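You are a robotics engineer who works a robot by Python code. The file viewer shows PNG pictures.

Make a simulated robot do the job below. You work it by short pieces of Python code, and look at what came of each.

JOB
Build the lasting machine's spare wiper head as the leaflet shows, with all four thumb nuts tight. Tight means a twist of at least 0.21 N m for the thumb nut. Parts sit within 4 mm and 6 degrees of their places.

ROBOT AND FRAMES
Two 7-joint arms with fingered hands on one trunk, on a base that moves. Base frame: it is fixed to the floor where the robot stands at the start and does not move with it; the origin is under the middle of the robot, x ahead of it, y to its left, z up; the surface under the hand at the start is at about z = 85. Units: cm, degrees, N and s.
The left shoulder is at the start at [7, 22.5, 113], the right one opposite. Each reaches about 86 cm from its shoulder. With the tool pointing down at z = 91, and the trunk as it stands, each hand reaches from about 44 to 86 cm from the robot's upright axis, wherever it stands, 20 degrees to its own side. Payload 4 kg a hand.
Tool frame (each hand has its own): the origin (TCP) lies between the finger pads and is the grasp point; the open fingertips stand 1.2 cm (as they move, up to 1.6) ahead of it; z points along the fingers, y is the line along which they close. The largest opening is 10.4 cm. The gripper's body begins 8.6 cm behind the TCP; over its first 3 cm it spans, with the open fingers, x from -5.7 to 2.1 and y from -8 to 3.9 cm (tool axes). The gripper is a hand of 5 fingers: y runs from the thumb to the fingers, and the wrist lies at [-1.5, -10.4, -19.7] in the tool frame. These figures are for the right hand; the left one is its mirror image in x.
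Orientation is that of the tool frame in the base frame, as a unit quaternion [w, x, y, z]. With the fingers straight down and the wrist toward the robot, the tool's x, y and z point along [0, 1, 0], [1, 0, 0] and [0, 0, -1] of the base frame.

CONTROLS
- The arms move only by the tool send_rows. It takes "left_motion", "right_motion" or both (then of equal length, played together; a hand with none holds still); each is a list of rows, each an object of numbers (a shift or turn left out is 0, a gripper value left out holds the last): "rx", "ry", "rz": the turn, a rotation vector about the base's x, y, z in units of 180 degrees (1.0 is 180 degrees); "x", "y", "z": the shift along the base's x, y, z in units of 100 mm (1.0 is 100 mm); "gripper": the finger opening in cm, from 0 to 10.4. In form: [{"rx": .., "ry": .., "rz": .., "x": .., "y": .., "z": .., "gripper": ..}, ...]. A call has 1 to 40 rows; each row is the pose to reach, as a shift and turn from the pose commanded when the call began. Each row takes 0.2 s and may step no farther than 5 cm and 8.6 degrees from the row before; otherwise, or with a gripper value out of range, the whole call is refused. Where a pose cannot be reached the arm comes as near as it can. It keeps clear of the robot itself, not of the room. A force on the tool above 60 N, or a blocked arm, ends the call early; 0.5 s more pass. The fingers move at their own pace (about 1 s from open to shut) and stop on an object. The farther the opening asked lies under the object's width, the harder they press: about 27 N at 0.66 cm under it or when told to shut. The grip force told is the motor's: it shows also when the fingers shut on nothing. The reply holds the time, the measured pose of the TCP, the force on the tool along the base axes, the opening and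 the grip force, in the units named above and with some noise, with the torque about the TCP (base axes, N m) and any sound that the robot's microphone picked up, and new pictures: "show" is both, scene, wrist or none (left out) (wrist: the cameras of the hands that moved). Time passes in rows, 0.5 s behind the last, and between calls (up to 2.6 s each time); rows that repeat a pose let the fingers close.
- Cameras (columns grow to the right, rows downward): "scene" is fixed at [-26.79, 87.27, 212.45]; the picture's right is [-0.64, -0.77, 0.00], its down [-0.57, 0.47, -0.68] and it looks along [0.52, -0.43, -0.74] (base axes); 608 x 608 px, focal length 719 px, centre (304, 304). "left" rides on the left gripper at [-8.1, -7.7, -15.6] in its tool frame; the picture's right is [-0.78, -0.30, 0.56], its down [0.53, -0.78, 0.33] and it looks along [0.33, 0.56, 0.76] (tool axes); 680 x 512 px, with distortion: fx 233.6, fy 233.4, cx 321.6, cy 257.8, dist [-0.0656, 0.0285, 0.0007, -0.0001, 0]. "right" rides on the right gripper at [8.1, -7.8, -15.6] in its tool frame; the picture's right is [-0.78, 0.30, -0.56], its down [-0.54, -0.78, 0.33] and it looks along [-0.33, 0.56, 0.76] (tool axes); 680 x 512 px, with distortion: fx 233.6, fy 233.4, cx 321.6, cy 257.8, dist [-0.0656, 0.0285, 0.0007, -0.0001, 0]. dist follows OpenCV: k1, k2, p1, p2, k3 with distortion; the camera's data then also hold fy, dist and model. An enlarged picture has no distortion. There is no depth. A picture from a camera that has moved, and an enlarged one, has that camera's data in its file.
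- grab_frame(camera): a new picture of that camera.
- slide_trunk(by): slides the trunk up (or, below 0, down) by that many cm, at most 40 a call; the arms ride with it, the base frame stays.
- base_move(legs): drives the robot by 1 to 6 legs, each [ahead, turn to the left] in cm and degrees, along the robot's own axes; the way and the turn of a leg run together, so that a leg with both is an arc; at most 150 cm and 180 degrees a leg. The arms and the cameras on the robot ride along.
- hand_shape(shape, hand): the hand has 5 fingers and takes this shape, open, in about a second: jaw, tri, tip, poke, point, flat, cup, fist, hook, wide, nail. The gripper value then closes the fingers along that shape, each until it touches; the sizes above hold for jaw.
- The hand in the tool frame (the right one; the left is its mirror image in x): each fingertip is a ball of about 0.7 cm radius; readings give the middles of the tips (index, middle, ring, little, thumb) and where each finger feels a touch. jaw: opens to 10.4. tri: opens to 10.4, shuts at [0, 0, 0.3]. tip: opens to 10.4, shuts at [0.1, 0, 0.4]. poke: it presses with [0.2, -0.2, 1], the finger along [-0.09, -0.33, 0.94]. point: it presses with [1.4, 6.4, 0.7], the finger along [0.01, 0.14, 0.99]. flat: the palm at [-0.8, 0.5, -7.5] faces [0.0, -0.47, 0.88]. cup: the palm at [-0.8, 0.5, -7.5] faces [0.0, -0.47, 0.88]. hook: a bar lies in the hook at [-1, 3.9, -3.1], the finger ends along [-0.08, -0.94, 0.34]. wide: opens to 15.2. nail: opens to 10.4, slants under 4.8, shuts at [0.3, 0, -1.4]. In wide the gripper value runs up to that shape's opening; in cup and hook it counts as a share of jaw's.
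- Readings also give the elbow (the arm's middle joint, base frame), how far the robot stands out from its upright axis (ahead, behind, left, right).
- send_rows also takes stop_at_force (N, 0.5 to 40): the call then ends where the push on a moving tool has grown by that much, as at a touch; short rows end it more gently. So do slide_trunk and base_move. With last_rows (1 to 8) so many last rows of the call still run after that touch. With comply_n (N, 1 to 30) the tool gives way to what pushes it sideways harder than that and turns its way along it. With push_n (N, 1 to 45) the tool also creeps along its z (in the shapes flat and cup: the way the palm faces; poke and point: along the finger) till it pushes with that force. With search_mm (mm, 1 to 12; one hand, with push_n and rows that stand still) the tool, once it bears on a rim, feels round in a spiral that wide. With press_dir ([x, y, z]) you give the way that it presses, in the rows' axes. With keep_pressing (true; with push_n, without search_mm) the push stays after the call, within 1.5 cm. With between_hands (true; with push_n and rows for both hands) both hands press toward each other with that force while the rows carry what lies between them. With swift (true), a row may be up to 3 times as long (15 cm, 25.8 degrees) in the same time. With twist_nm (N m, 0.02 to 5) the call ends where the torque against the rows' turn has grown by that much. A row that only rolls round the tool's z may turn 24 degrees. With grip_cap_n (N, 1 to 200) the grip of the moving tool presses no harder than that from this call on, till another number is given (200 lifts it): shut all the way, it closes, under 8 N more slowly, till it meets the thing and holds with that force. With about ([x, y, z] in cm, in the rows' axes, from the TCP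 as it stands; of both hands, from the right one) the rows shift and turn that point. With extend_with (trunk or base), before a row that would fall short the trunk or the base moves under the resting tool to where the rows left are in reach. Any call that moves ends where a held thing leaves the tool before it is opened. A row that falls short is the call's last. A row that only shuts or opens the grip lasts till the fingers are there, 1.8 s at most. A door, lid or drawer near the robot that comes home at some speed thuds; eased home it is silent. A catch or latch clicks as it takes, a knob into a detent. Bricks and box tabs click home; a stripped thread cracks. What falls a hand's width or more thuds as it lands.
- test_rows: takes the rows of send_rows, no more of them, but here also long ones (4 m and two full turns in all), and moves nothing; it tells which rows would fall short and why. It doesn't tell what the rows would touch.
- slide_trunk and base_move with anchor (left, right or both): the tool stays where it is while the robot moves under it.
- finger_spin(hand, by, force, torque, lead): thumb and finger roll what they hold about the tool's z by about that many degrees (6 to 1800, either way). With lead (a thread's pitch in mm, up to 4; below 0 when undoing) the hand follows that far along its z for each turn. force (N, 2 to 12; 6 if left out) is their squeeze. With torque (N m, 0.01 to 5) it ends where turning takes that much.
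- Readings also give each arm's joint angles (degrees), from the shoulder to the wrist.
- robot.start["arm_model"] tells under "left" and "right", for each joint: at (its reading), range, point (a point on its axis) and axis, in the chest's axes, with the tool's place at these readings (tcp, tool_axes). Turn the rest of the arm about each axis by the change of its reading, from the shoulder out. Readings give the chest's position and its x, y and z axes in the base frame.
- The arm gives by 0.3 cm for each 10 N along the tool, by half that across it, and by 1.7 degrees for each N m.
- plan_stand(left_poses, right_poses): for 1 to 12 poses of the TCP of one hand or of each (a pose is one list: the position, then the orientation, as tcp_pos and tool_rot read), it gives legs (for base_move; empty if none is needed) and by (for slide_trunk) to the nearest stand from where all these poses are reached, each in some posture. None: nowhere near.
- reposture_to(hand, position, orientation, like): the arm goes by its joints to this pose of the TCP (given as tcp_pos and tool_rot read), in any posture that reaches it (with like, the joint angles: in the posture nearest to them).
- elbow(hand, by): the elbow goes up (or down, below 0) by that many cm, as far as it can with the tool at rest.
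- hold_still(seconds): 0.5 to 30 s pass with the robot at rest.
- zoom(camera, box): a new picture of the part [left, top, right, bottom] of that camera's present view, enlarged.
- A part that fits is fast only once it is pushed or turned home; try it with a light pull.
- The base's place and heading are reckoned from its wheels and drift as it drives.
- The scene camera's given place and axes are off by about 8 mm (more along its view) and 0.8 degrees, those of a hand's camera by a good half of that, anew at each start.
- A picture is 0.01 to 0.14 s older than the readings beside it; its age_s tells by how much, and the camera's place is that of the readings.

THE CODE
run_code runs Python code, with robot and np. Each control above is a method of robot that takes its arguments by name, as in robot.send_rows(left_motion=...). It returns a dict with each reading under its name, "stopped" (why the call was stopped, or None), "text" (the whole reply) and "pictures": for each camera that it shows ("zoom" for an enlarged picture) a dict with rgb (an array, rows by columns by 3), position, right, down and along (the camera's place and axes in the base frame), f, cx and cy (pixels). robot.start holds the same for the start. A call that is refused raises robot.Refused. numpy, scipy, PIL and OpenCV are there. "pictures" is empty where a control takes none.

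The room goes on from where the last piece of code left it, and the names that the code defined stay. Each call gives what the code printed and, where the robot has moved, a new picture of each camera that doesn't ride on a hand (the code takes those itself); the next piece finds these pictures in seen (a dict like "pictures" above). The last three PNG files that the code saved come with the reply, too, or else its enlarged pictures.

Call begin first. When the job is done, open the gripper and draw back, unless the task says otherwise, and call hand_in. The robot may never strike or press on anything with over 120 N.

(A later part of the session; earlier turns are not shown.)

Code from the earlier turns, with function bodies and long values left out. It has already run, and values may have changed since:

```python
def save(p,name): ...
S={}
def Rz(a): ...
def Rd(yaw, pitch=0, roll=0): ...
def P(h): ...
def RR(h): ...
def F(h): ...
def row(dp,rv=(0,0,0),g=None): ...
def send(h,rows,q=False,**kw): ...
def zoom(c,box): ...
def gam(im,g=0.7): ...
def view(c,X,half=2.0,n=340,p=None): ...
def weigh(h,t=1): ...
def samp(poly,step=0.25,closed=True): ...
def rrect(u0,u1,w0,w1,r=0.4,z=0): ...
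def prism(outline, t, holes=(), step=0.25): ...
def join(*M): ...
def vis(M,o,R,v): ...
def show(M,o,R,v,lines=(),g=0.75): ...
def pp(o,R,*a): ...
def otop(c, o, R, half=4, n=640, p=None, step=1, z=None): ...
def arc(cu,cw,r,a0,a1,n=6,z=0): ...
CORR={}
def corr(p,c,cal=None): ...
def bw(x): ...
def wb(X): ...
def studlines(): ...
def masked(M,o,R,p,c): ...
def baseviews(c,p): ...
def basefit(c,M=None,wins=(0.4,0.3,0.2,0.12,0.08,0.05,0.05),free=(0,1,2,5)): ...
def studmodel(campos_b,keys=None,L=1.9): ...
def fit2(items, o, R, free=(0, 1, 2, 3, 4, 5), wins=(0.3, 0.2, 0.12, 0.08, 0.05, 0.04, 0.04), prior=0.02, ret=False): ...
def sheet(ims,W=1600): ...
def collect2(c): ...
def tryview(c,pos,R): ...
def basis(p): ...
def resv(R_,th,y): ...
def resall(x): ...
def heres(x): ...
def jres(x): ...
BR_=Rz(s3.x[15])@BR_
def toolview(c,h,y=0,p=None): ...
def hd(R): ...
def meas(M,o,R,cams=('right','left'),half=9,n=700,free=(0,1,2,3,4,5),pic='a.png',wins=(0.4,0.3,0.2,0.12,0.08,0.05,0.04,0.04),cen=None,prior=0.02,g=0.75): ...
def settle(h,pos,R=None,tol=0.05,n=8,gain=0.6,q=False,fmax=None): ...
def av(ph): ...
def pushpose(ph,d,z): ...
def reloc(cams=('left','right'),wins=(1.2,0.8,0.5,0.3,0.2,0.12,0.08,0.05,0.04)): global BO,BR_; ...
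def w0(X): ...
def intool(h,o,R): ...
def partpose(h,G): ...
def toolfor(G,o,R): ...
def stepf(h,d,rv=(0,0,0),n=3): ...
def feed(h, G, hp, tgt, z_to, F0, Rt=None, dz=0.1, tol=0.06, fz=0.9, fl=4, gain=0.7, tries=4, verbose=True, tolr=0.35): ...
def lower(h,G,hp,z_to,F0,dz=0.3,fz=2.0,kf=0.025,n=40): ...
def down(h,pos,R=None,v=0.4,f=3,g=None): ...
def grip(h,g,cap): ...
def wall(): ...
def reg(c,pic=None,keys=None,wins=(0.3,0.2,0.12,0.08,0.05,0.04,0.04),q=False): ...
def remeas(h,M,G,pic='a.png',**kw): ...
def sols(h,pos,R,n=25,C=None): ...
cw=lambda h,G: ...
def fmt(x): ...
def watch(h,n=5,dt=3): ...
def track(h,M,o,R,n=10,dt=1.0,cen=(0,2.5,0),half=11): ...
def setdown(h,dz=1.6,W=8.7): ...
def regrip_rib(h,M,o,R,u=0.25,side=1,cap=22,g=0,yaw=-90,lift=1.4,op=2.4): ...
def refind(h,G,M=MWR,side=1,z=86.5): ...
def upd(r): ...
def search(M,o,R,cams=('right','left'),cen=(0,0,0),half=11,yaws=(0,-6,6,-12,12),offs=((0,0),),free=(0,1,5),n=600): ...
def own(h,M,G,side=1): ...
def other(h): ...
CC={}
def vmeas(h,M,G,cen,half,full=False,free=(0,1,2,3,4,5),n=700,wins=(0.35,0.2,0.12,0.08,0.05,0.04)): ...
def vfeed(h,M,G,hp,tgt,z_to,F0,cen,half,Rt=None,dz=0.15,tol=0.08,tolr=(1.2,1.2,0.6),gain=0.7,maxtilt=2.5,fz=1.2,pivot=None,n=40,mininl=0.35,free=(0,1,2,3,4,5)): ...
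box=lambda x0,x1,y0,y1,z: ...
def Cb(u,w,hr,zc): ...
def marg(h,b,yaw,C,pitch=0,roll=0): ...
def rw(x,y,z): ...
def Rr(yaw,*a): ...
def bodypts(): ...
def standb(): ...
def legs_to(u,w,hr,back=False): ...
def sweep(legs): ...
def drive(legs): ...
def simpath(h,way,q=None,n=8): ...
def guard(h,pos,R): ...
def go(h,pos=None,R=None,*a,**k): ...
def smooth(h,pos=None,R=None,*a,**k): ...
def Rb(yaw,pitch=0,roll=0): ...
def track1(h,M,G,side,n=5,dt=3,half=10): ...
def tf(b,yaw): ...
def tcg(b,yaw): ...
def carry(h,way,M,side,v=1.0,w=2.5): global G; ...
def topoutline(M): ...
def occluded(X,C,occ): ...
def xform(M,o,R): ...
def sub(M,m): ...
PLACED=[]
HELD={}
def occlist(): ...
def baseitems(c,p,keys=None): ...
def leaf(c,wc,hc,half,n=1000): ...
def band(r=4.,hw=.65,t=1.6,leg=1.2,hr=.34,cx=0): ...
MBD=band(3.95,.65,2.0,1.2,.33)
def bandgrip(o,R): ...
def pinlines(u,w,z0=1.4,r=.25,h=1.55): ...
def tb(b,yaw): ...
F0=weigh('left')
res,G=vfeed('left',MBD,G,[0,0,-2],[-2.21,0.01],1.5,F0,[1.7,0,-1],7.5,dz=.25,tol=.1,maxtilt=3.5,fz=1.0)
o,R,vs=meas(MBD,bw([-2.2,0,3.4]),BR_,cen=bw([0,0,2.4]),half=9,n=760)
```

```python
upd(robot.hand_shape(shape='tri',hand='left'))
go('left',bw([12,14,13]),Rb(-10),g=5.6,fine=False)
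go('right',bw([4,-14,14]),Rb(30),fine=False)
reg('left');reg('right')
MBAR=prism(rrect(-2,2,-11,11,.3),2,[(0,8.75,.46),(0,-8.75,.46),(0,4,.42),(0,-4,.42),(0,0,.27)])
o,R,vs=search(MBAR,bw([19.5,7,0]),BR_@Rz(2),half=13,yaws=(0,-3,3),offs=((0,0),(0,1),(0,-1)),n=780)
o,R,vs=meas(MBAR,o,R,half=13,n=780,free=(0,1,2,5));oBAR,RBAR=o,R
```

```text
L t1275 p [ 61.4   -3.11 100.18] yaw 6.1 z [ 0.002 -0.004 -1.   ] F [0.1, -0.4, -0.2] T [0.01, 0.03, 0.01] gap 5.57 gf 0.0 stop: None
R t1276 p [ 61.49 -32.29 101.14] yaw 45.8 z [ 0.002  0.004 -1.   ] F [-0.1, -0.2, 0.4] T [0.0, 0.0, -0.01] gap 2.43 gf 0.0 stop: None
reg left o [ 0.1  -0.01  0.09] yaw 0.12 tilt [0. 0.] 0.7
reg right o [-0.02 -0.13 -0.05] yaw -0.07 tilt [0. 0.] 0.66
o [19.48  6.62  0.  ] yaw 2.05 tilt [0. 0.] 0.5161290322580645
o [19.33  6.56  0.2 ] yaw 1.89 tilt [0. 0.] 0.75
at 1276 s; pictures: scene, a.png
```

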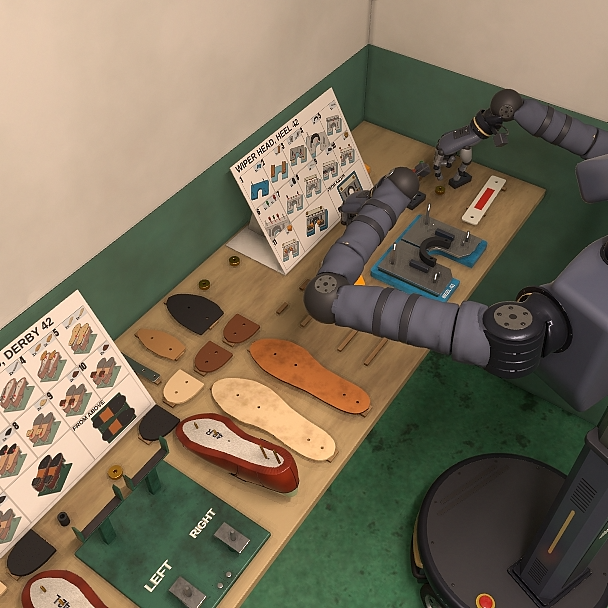

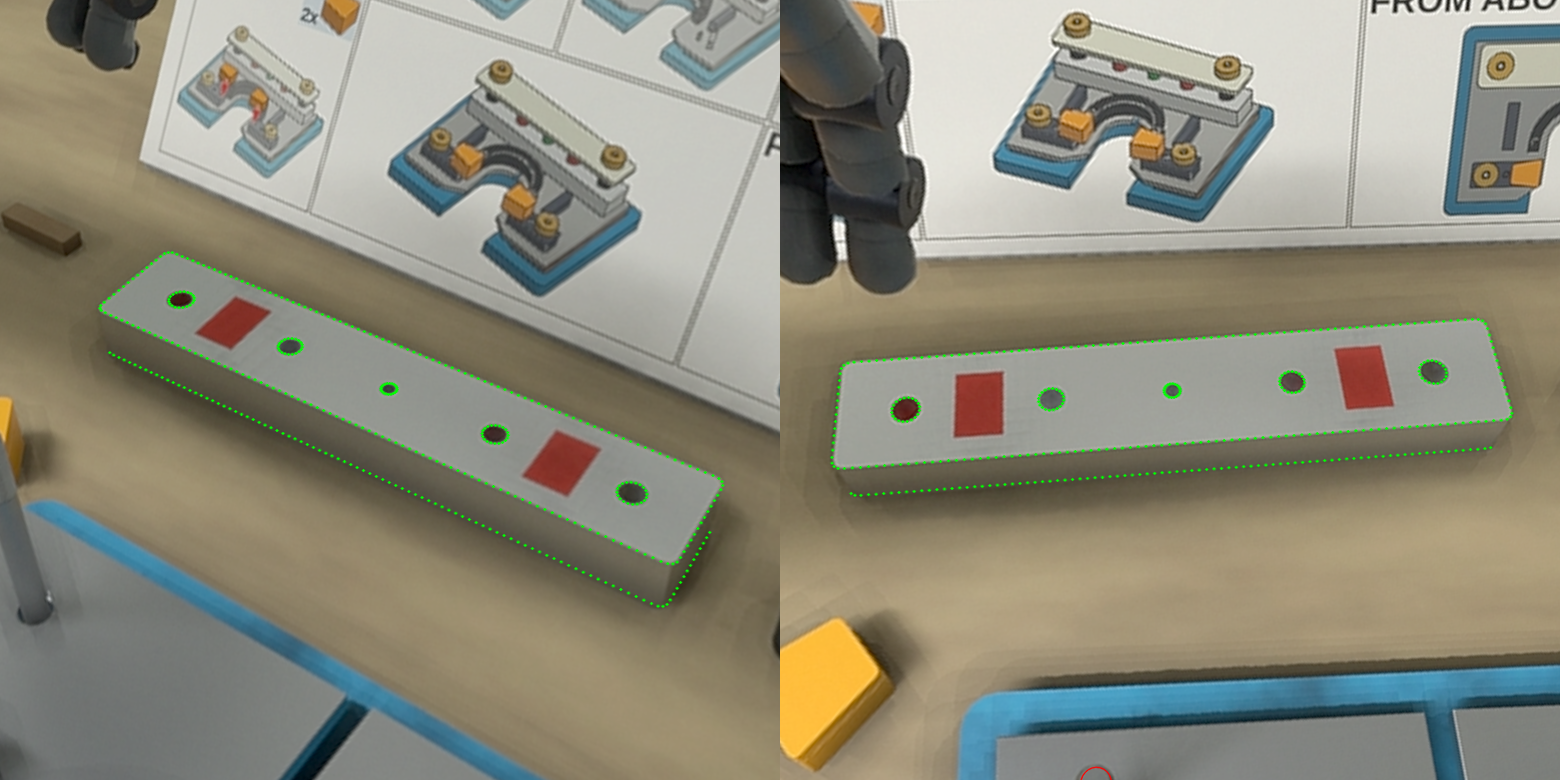

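```python
z1=zoom('scene',[0,280,180,560]);z2=zoom('scene',[100,280,330,510]);z3=zoom('scene',[0,430,180,608])
print(z1['rgb'].shape,z2['rgb'].shape)
save(sheet([gam(z1['rgb']),gam(z2['rgb']),gam(z3['rgb'])],1900),'a.png')
v1=view('left',oBAR+RBAR@[0,-6.4,0],3.5,700);v2=view('right',oBAR+RBAR@[0,-7.4,-.5],4,700)
save(np.hstack([gam(v1['rgb']),gam(v2['rgb'])]),'b.png')
```

```text
(608, 608, 3) (608, 608, 3)
at 1276 s; pictures: a.png, b.png
```

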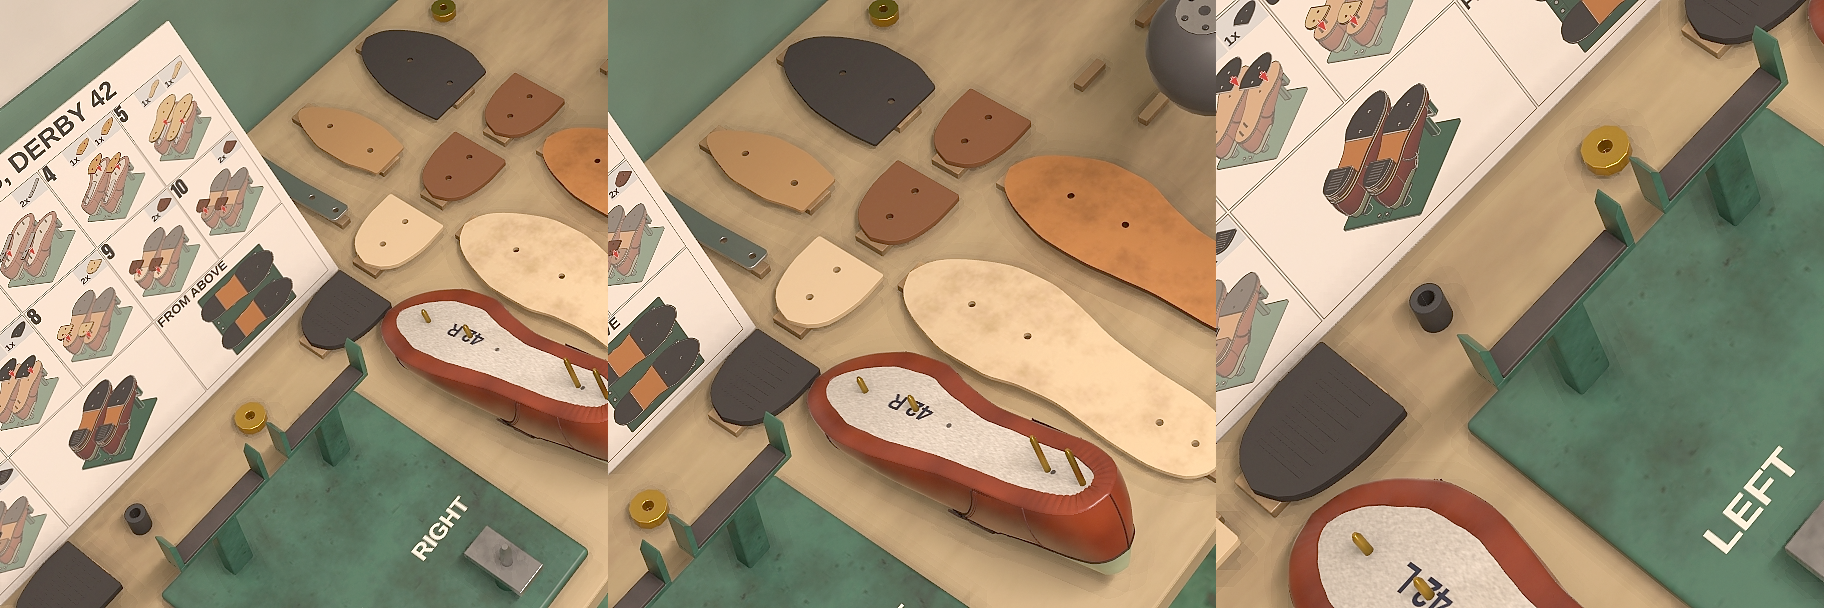

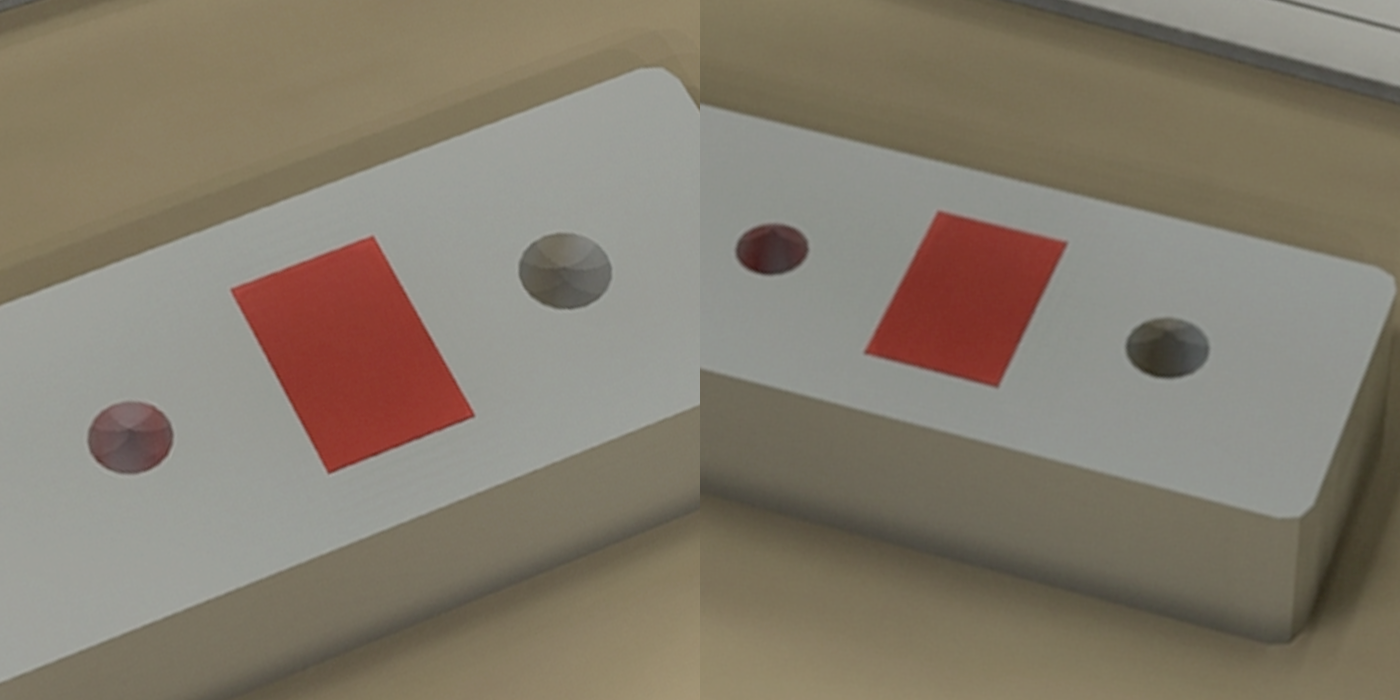

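```python
z1=zoom('scene',[10,435,111,536]);z2=zoom('scene',[65,365,166,466]);z3=zoom('scene',[0,340,101,441])
save(sheet([gam(z1['rgb']),gam(z2['rgb']),gam(z3['rgb'])],1900),'a.png')
save(np.hstack([leaf('left',4,5.2,4.8,800),leaf('left',-8.5,5.2,4.8,800)]),'b.png')
save(np.hstack([leaf('left',3.5,13.8,4.5,620),leaf('left',-12.5,22.2,4.5,620),leaf('left',-12.5,13.8,4.5,620)]),'c.png')
```

```text
at 1276 s; pictures: a.png, b.png, c.png
```

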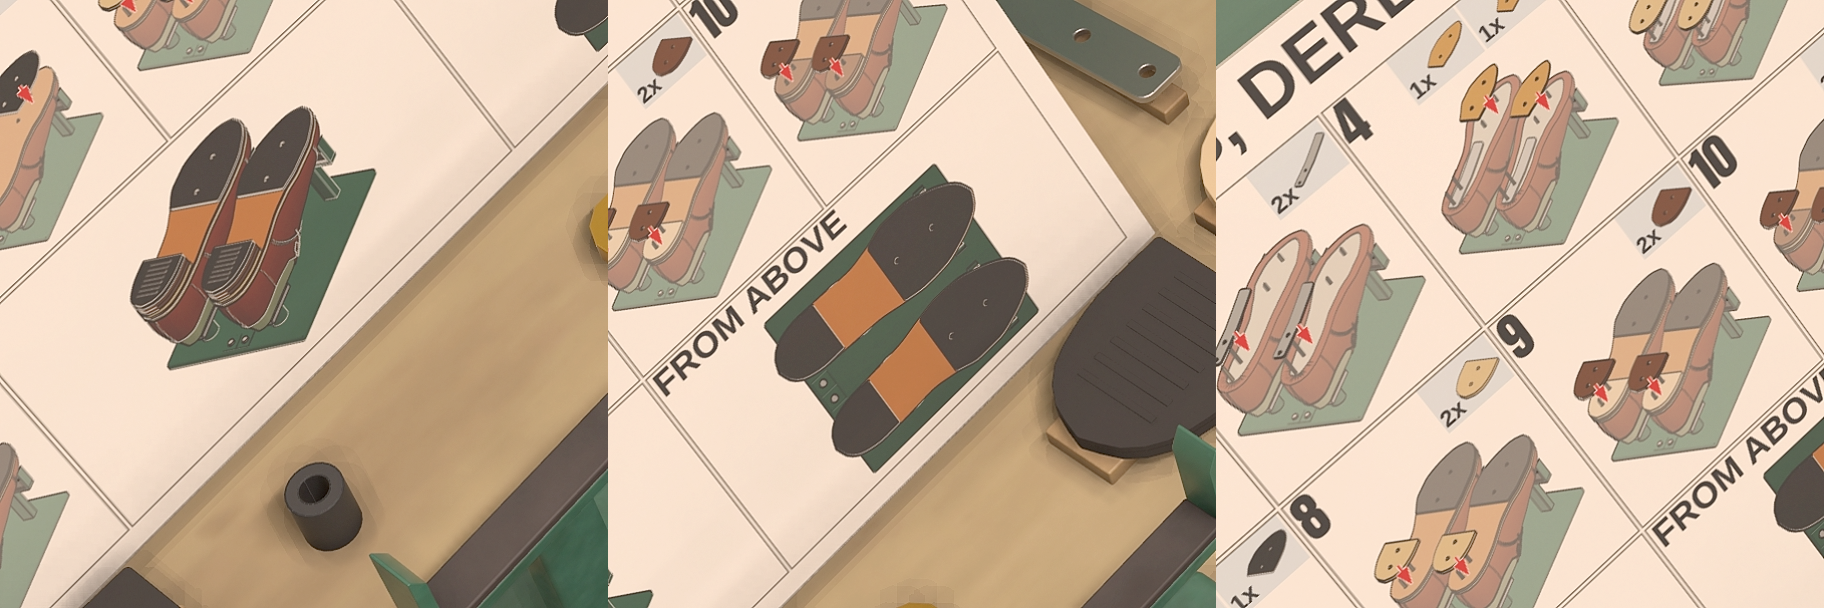

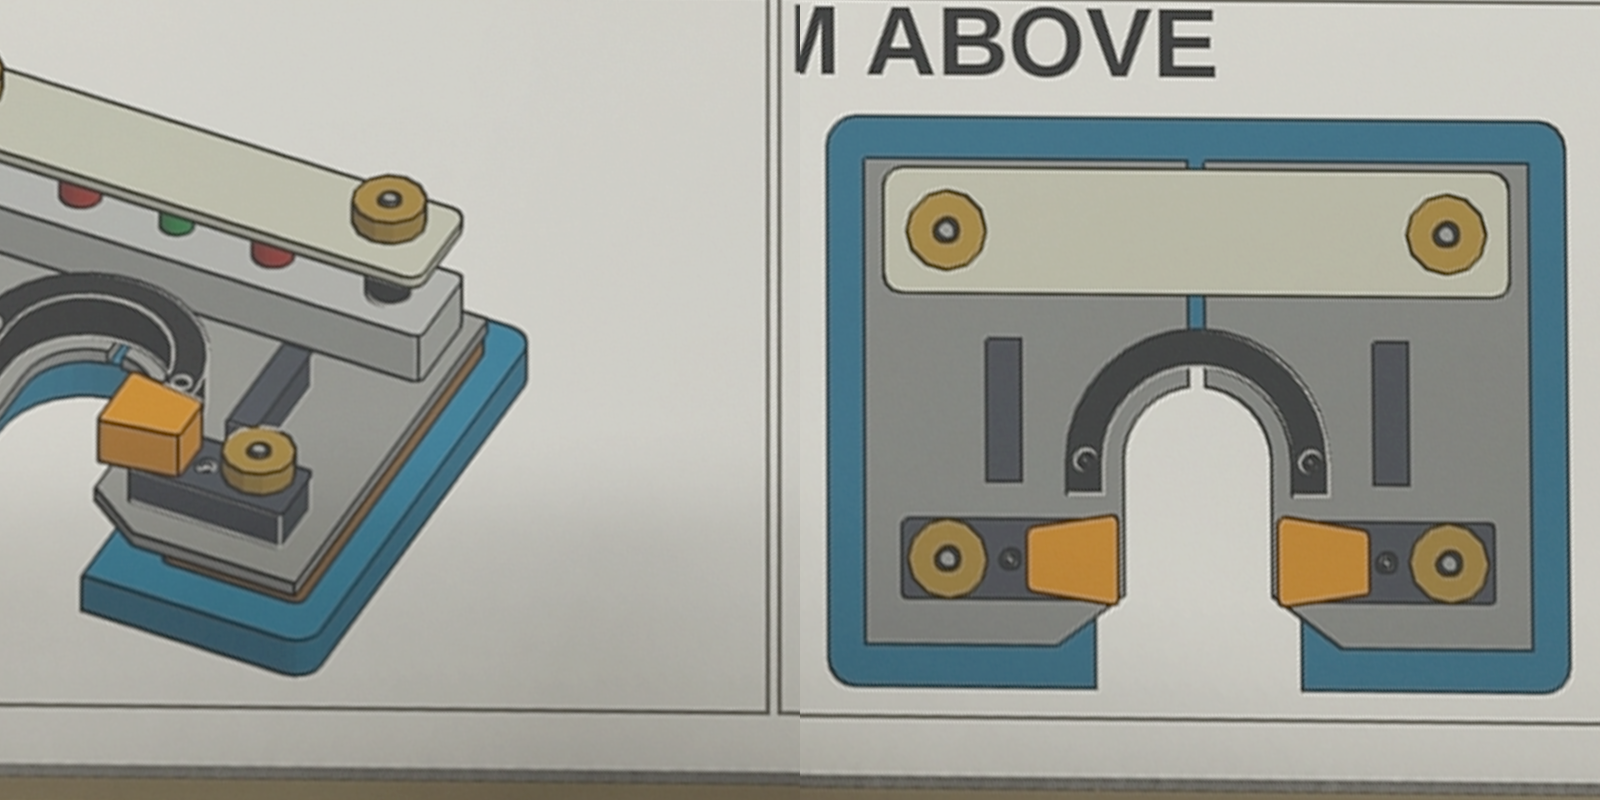

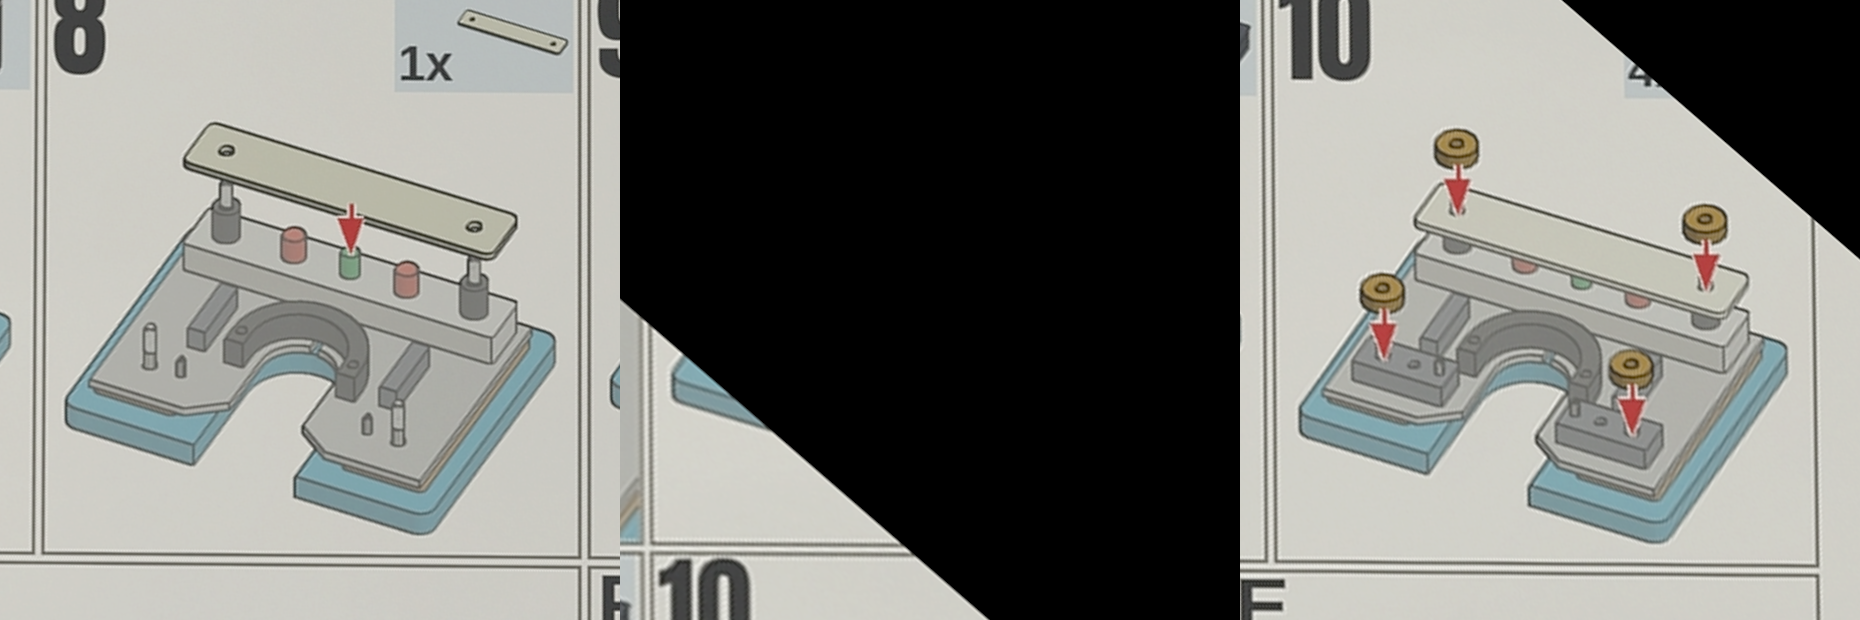

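```python
MBAR=prism(rrect(-2,2,-11,11,.3),2.2,[(0,8.75,.46),(0,-8.75,.46),(0,4,.42),(0,-4,.42),(0,0,.27)])
oBAR,RBAR,vs=meas(MBAR,oBAR,RBAR,half=13,n=780,free=(0,1,2,5),pic=None)
Rg=Rd(hd(RBAR));gp=oBAR+RBAR@[0,-.1,0]
go('left',gp+[0,0,5],Rg,g=5.4,fine=False)
down('left',gp+[0,0,1.8],Rg,v=.6)
v=view('left',oBAR,12,780);oBAR,RBAR,inl=fit2([(MBAR,v)],oBAR,RBAR,free=(0,1,5));pp(wb(oBAR),BR_.T@RBAR,inl)
Rg=Rd(hd(RBAR));gp=oBAR+RBAR@[0,-.1,0]
settle('left',gp+[0,0,1.5],Rg,tol=.07,n=6,gain=.8,q=True)
down('left',gp+[0,0,-.42],Rg,v=.3,f=2.5)
send('left',[row([0,0,0],g=0)]*2,grip_cap_n=18,q=True);print('shut',(RR('left').T@(P('left')-gp)).round(2),S['left_gripper_force'],S['left_finger_gap'],F('left'),fmt(S.get('left_touch')))
v=view('left',oBAR,12,780);oBAR,RBAR,inl=fit2([(MBAR,v)],oBAR,RBAR,free=(0,1,5));G=intool('left',oBAR,RBAR)
send('left',[row([0,0,0.2*i]) for i in range(1,7)],q=True)
weigh('left',2)
HELD['left']=(MBAR,(0,-2.2))
G=remeas('left',MBAR,G,half=13,n=780)
```

```text
o [19.3   6.53  0.24] yaw 1.85 tilt [0. 0.] 0.73
L t1278 p [70.6  -8.33 92.46] yaw 17.7 z [-0.002  0.004 -1.   ] F [0.1, -0.5, -0.2] T [-0.01, -0.06, -0.01] gap 5.48 gf 0.1 stop: None
L t1279 p [70.64 -8.49 89.07] yaw 17.7 z [ 0.002  0.003 -1.   ] F [0.4, 1.2, -0.2] T [-0.04, 0.0, 0.03] gap 5.48 gf 0.0 stop: None
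o [19.43  6.45  0.24] yaw 1.95 tilt [0. 0.] 0.640506329113924
L t1282 p [70.77 -8.46 86.89] yaw 18.1 z [-0.003 -0.    -1.   ] F [0.4, 1.1, -0.1] T [-0.03, -0.01, 0.01] gap 5.48 gf 0.1 stop: None
shut [-0.06  0.06  0.51] 18.4 3.29 [ 1.5 -0.4 -0.1] (-0.82 1.93 0.40) (0.93 1.93 0.38) - - (0.02 -2.04 0.32)
mean F [-0.02, -0.03, -4.93] T [0.0, 0.0, 0.02] gap 3.24 touch [[-0.75, 1.86, 0.41], [0.91, 2.0, 0.43], None, None, [-0.03, -2.12, 0.3]]
reg right o [-0.08 -0.06 -0.  ] yaw -0.02 tilt [0. 0.] 0.63
reg left o [ 0.04 -0.16  0.56] yaw 0.00 tilt [0. 0.] 0.83
o [19.06  6.61  1.65] yaw 1.58 tilt [-0.67  1.53] 0.53
G [ 0.23 -0.39 -0.55]
at 1288 s; pictures: scene, a.png
```

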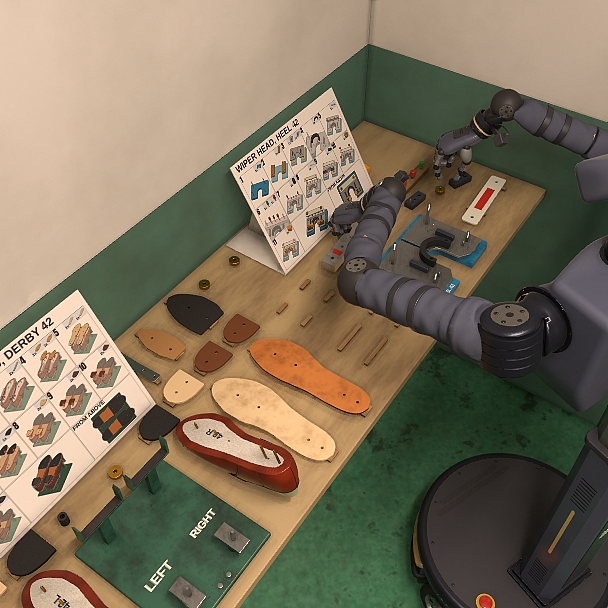

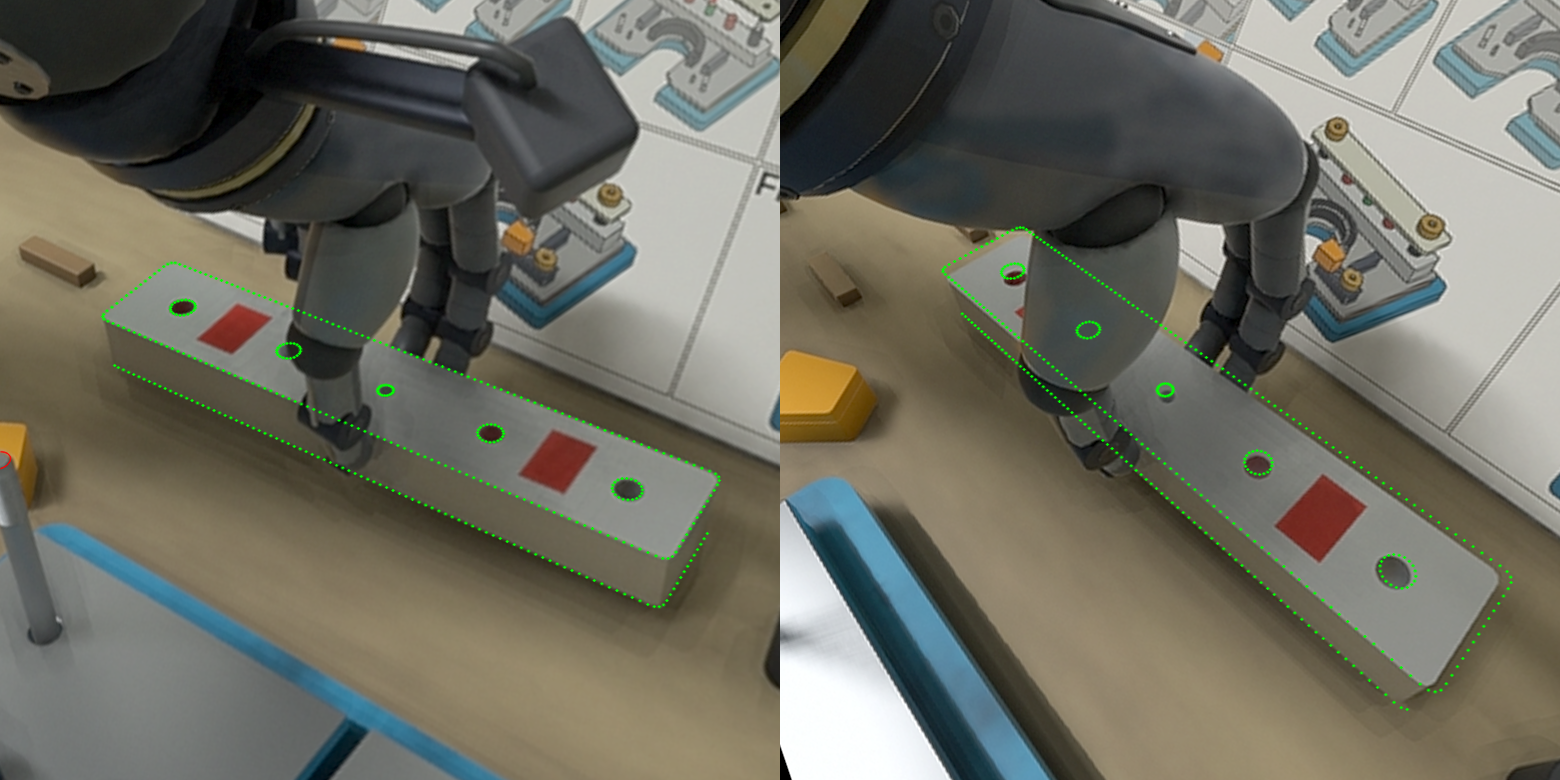

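```python
CORR.pop('left',None)
o,R,vs=meas(MBAR,*partpose('left',G),half=13,n=780,pic=None);G=intool('left',o,R);print(G[0].round(2))
go('right',bw([2,-19,12]),Rb(45),fine=False);print(wall())
weigh('left',3)
o,R=partpose('left',G);v=view('left',o,12,780);o,R,inl=fit2([(MBAR,v)],o,R);G=intool('left',o,R);print(G[0].round(2),inl);pp(wb(o),BR_.T@R,inl)
smooth('left',*toolfor(G,bw([18,6.5,12]),BR_),v=1,w=2,q=True);weigh('left',.5)
smooth('left',*toolfor(G,bw([5.75,0,12]),BR_),v=1.2,w=2,q=True)
F0=weigh('left')
G=remeas('left',MBAR,G,half=13,n=780)
```

```text
o [19.37  6.75  1.29] yaw 2.40 tilt [-0.36  0.41] 0.55
[ 0.35 -0.08 -0.19]
R t1289 p [ 60.78 -37.6   99.29] yaw 60.8 z [-0.005 -0.003 -1.   ] F [0.3, 0.1, 0.2] T [0.02, 0.0, -0.02] gap 2.43 gf 0.2 stop: None
(np.float64(15.4), np.float64(17.2))
mean F [-0.02, 0.04, -4.96] T [0.0, 0.01, 0.01] gap 3.16 touch [[-0.82, 1.8, 0.44], [0.94, 1.84, 0.47], None, None, [0.03, -2.12, 0.29]]
[ 0.18 -0.16 -0.46] 0.7088607594936709
o [19.29  6.57  1.56] yaw 1.58 tilt [-0.09  2.34] 0.7088607594936709
mean F [-0.1, -0.12, -4.81] T [0.01, -0.03, 0.03] gap 3.03 touch [[-0.99, 1.93, 0.42], [0.82, 1.86, 0.46], None, None, [0.01, -2.09, 0.32]]
mean F [0.02, 0.18, -4.84] T [-0.01, -0.02, -0.01] gap 3.05 touch [[-0.95, 1.98, 0.39], [0.97, 1.9, 0.42], None, None, [0.01, -2.13, 0.31]]
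reg right o [ 0.03 -0.11 -0.01] yaw 0.03 tilt [0. 0.] 0.65
reg left o [ 0.07 -0.04  0.04] yaw 0.17 tilt [0. 0.] 0.63
o [ 5.79  0.16 11.75] yaw -0.29 tilt [-0.33 -0.06] 0.61
G [ 0.23 -0.16 -0.19]
at 1301 s; pictures: scene, a.png
```

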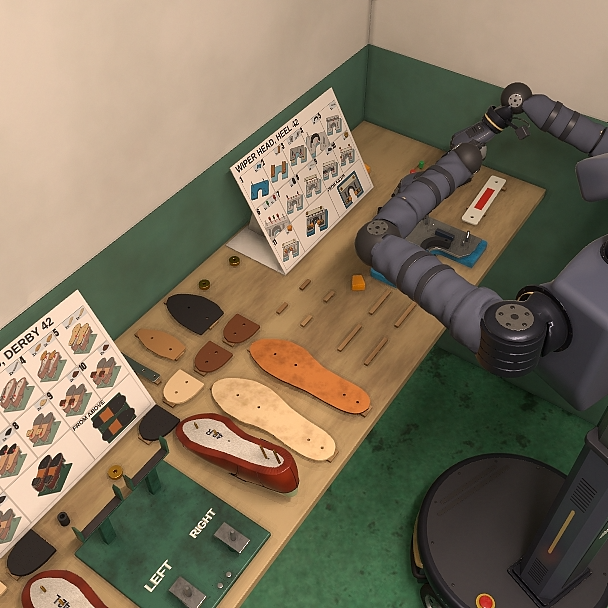

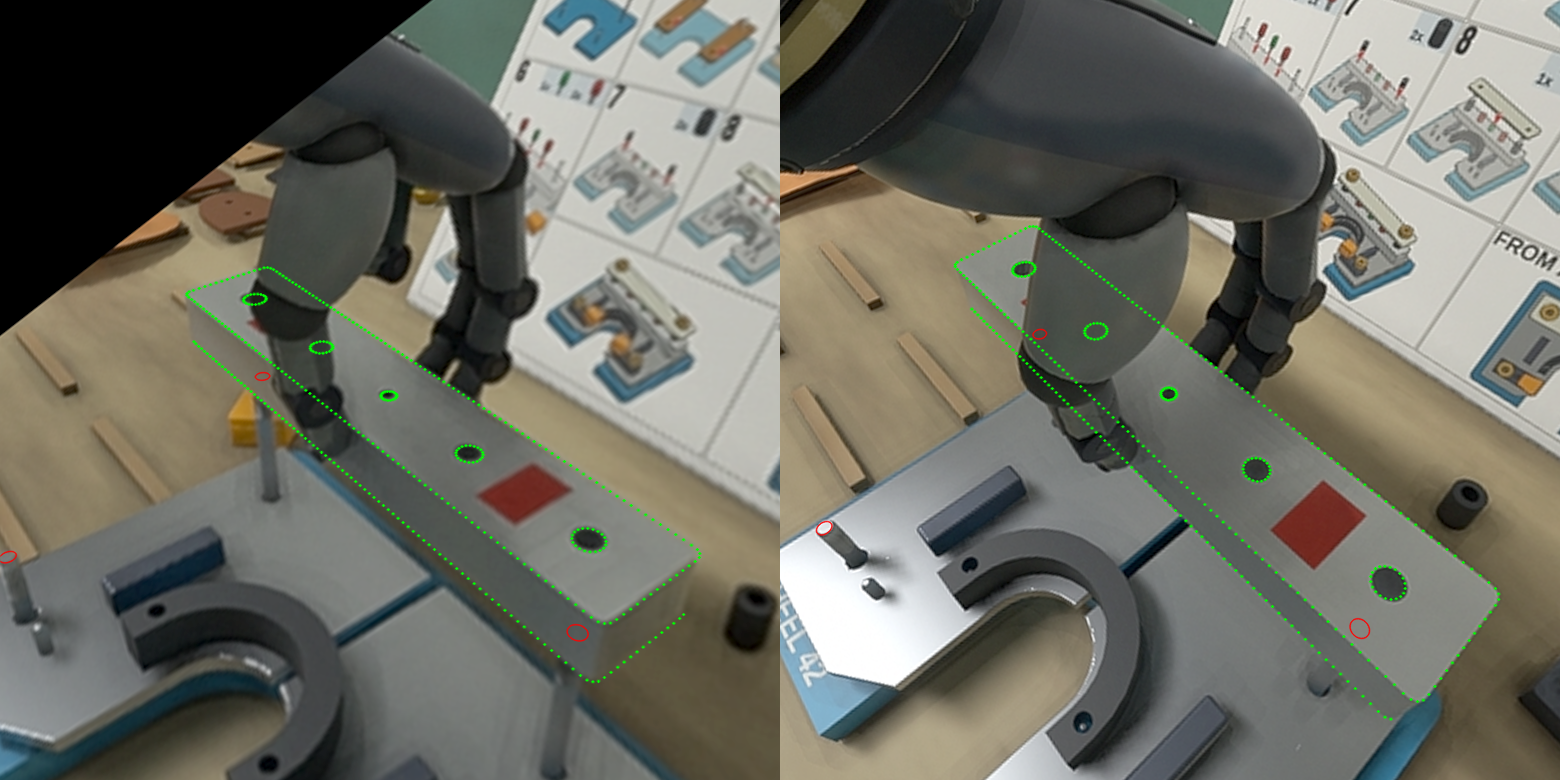

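```python
for b,y in(([13,-20,11],85),([11,-20,11],80),([10,-19,11],70)): print(simpath('right',[(bw(b),Rb(y))]))
go('right',bw([11,-20,11]),Rb(80),fine=False);print(wall())
F0=weigh('left')
G=remeas('left',MBAR,G,half=13,n=780)
```

```text
[(np.float64(14.4), np.float64(5.17), 0, 112, array([  87.,   12.,  -62.,   17.,   98., -100.,  -98.]))]
[(np.float64(14.2), np.float64(2.74), 0, 112, array([  90.,    6.,  -63.,    2.,   98.,  -99., -103.]))]
[(np.float64(15.0), np.float64(0.0), 10, 112, array([ 87.,  11., -62.,  12.,  99., -93., -89.]))]
NOT MOVED: right hand would fall short: row 6 (row 6: the arm is stretched; short by 1.8 cm and 7.0 degrees; no clear posture reaches the last pose from here; it does with the base 10.0 cm ahead and 0.0 to the left; it does with the tool turned by [3.0, -30.0, 0.0] degrees about the base axes; with extend_with the robot looks for a place from which the rows are in reach)
right fingertips at the last pose, as
Traceback (most recent call last):
  File "code148", line 2, in <module>
    go('right',bw([11,-20,11]),Rb(80),fine=False);print(wall())
    ~~^^^^^^^^^^^^^^^^^^^^^^^^^^^^^^^^^^^^^^^^^^^
  File "code102", line 18, in go
    def go(h,pos=None,R=None,*a,**k): guard(h,pos,R);return _go(h,pos,R,*a,**k)
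                                                            ~~~^^^^^^^^^^^^^^^^
  File "code23", line 10, in go
    if not t['text'].startswith('every'): print('NOT MOVED:',t['text'][:400]);raise RuntimeError('reach')
                                                                              ^^^^^^^^^^^^^^^^^^^^^^^^^^^
RuntimeError: reach
at 1301 s; pictures: scene
```

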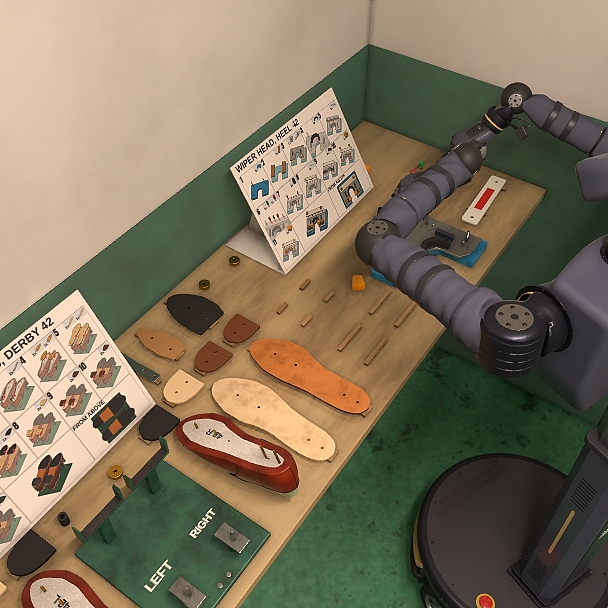

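```python
print(simpath('right',[(bw([5,-19.5,3.5]),Rb(58))]))
go('right',bw([5,-19.5,3.5]),Rb(58),fine=False);print(wall())
F0=weigh('left')
G=remeas('left',MBAR,G,half=13,n=780)
```

```text
[(np.float64(15.1), np.float64(0.0), 38, 109, array([ 69.,  33., -61.,  57.,  98., -77., -64.]))]
R t1302 p [ 63.72 -37.48  90.57] yaw 73.8 z [ 0.004 -0.003 -1.   ] F [-0.7, -0.2, -0.3] T [0.0, -0.03, 0.03] gap 2.43 gf 0.1 stop: None
(np.float64(18.7), np.float64(15.3))
mean F [0.03, 0.26, -4.85] T [-0.03, -0.01, -0.02] gap 3.04 touch [[-0.85, 1.91, 0.41], [0.94, 1.91, 0.45], None, None, [0.0, -2.12, 0.31]]
reg right o [-0.01 -0.1  -0.1 ] yaw 0.12 tilt [0. 0.] 0.64
reg left o [ 0.07 -0.04  0.04] yaw 0.17 tilt [0. 0.] 0.63
o [ 5.76  0.1  11.8 ] yaw -0.15 tilt [-0.4   0.17] 0.62
G [ 0.18 -0.19 -0.25]
at 1303 s; pictures: scene, a.png
```

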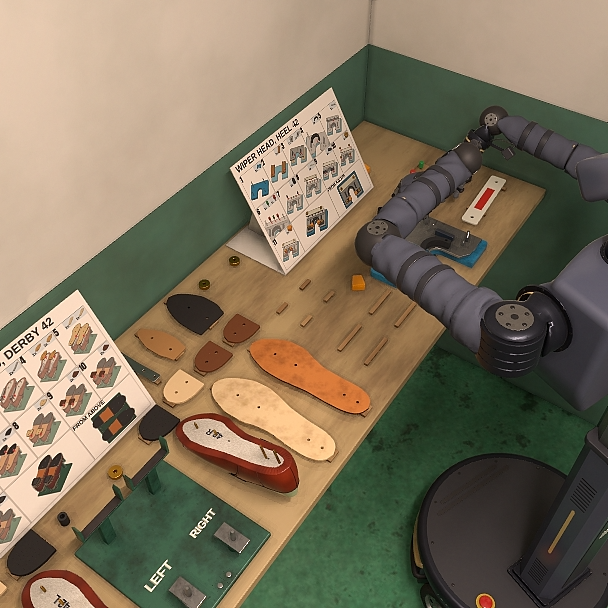

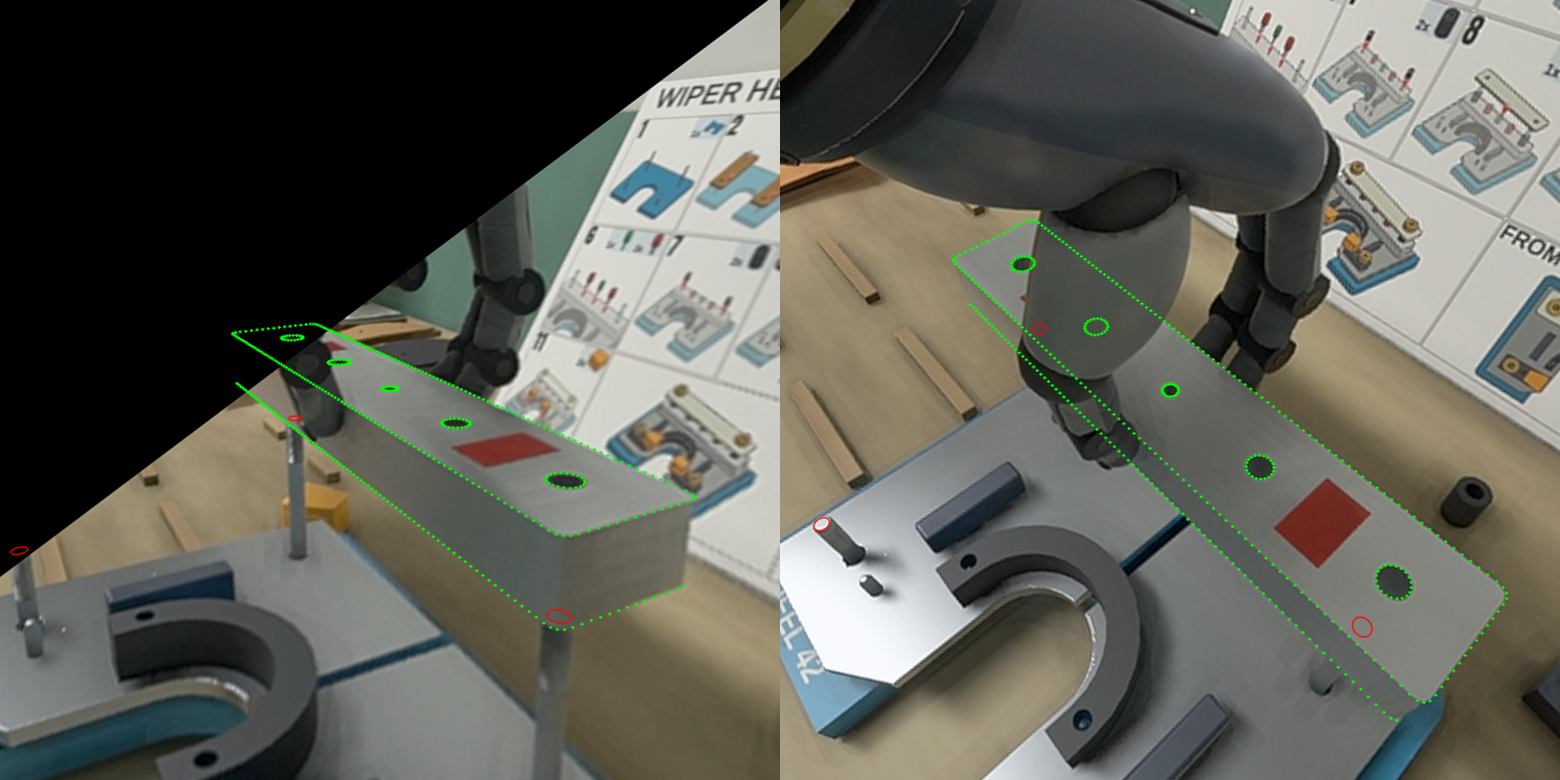

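```python
CC.clear()
res,G=vfeed('left',MBAR,G,[0,0,-2.2],[5.75,0],8.5,F0,[0,0,-1],13,Rt=BR_,dz=.5,tolr=(1.2,1.0,.3),maxtilt=3)
```

```text
(0.01 0.08 z9.60 y-0.2 t-0.4,0.2 i0.62|0.0 0.0 0.0) (0.04 0.18 z9.06 y0.0 t-0.4,0.1 i0.66|-0.1 -0.2 -0.4) (-0.02 0.06 z9.04 y0.1 t-0.5,-0.1 i0.61|0.1 -0.8 -0.1) (-0.13 0.00 z8.53 y-0.2 t0.0,0.2 i0.63|0.0 -0.3 -0.3) (0.08 -0.08 z8.51 y1.6 t-0.3,0.2 i0.59|0.3 -0.6 -0.2) (0.04 -0.03 z8.51 y0.7 t-0.3,0.1 i0.63|-0.2 -0.1 -0.1) (-0.20 -0.26 z8.63 y-0.6 t-0.4,0.4 i0.50|-0.1 0.3 -0.2) (0.03 0.06 z8.54 y-0.1 t-0.4,0.2 i0.50|0.2 -0.2 -0.2) (0.04 0.10 z8.55 y-2.7 t-0.2,-0.1 i0.48|-0.3 -0.5 0.1) (-0.00 0.03 z8.56 y-0.4 t-0.2,-0.4 i0.47|-0.0 -0.1 -0.4) (0.27 0.21 z8.38 y1.8 t-1.4,-1.0 i0.50|0.1 -0.5 -0.5) (-0.18 -0.10 z8.52 y1.1 t0.6,-0.7 i0.51|-0.4 -0.1 -0.0) (0.07 0.01 z8.40 y-0.5 t0.3,-0.6 i0.56|0.3 -0.6 -0.1) 
 done
at 1312 s; pictures: scene, a.png
```

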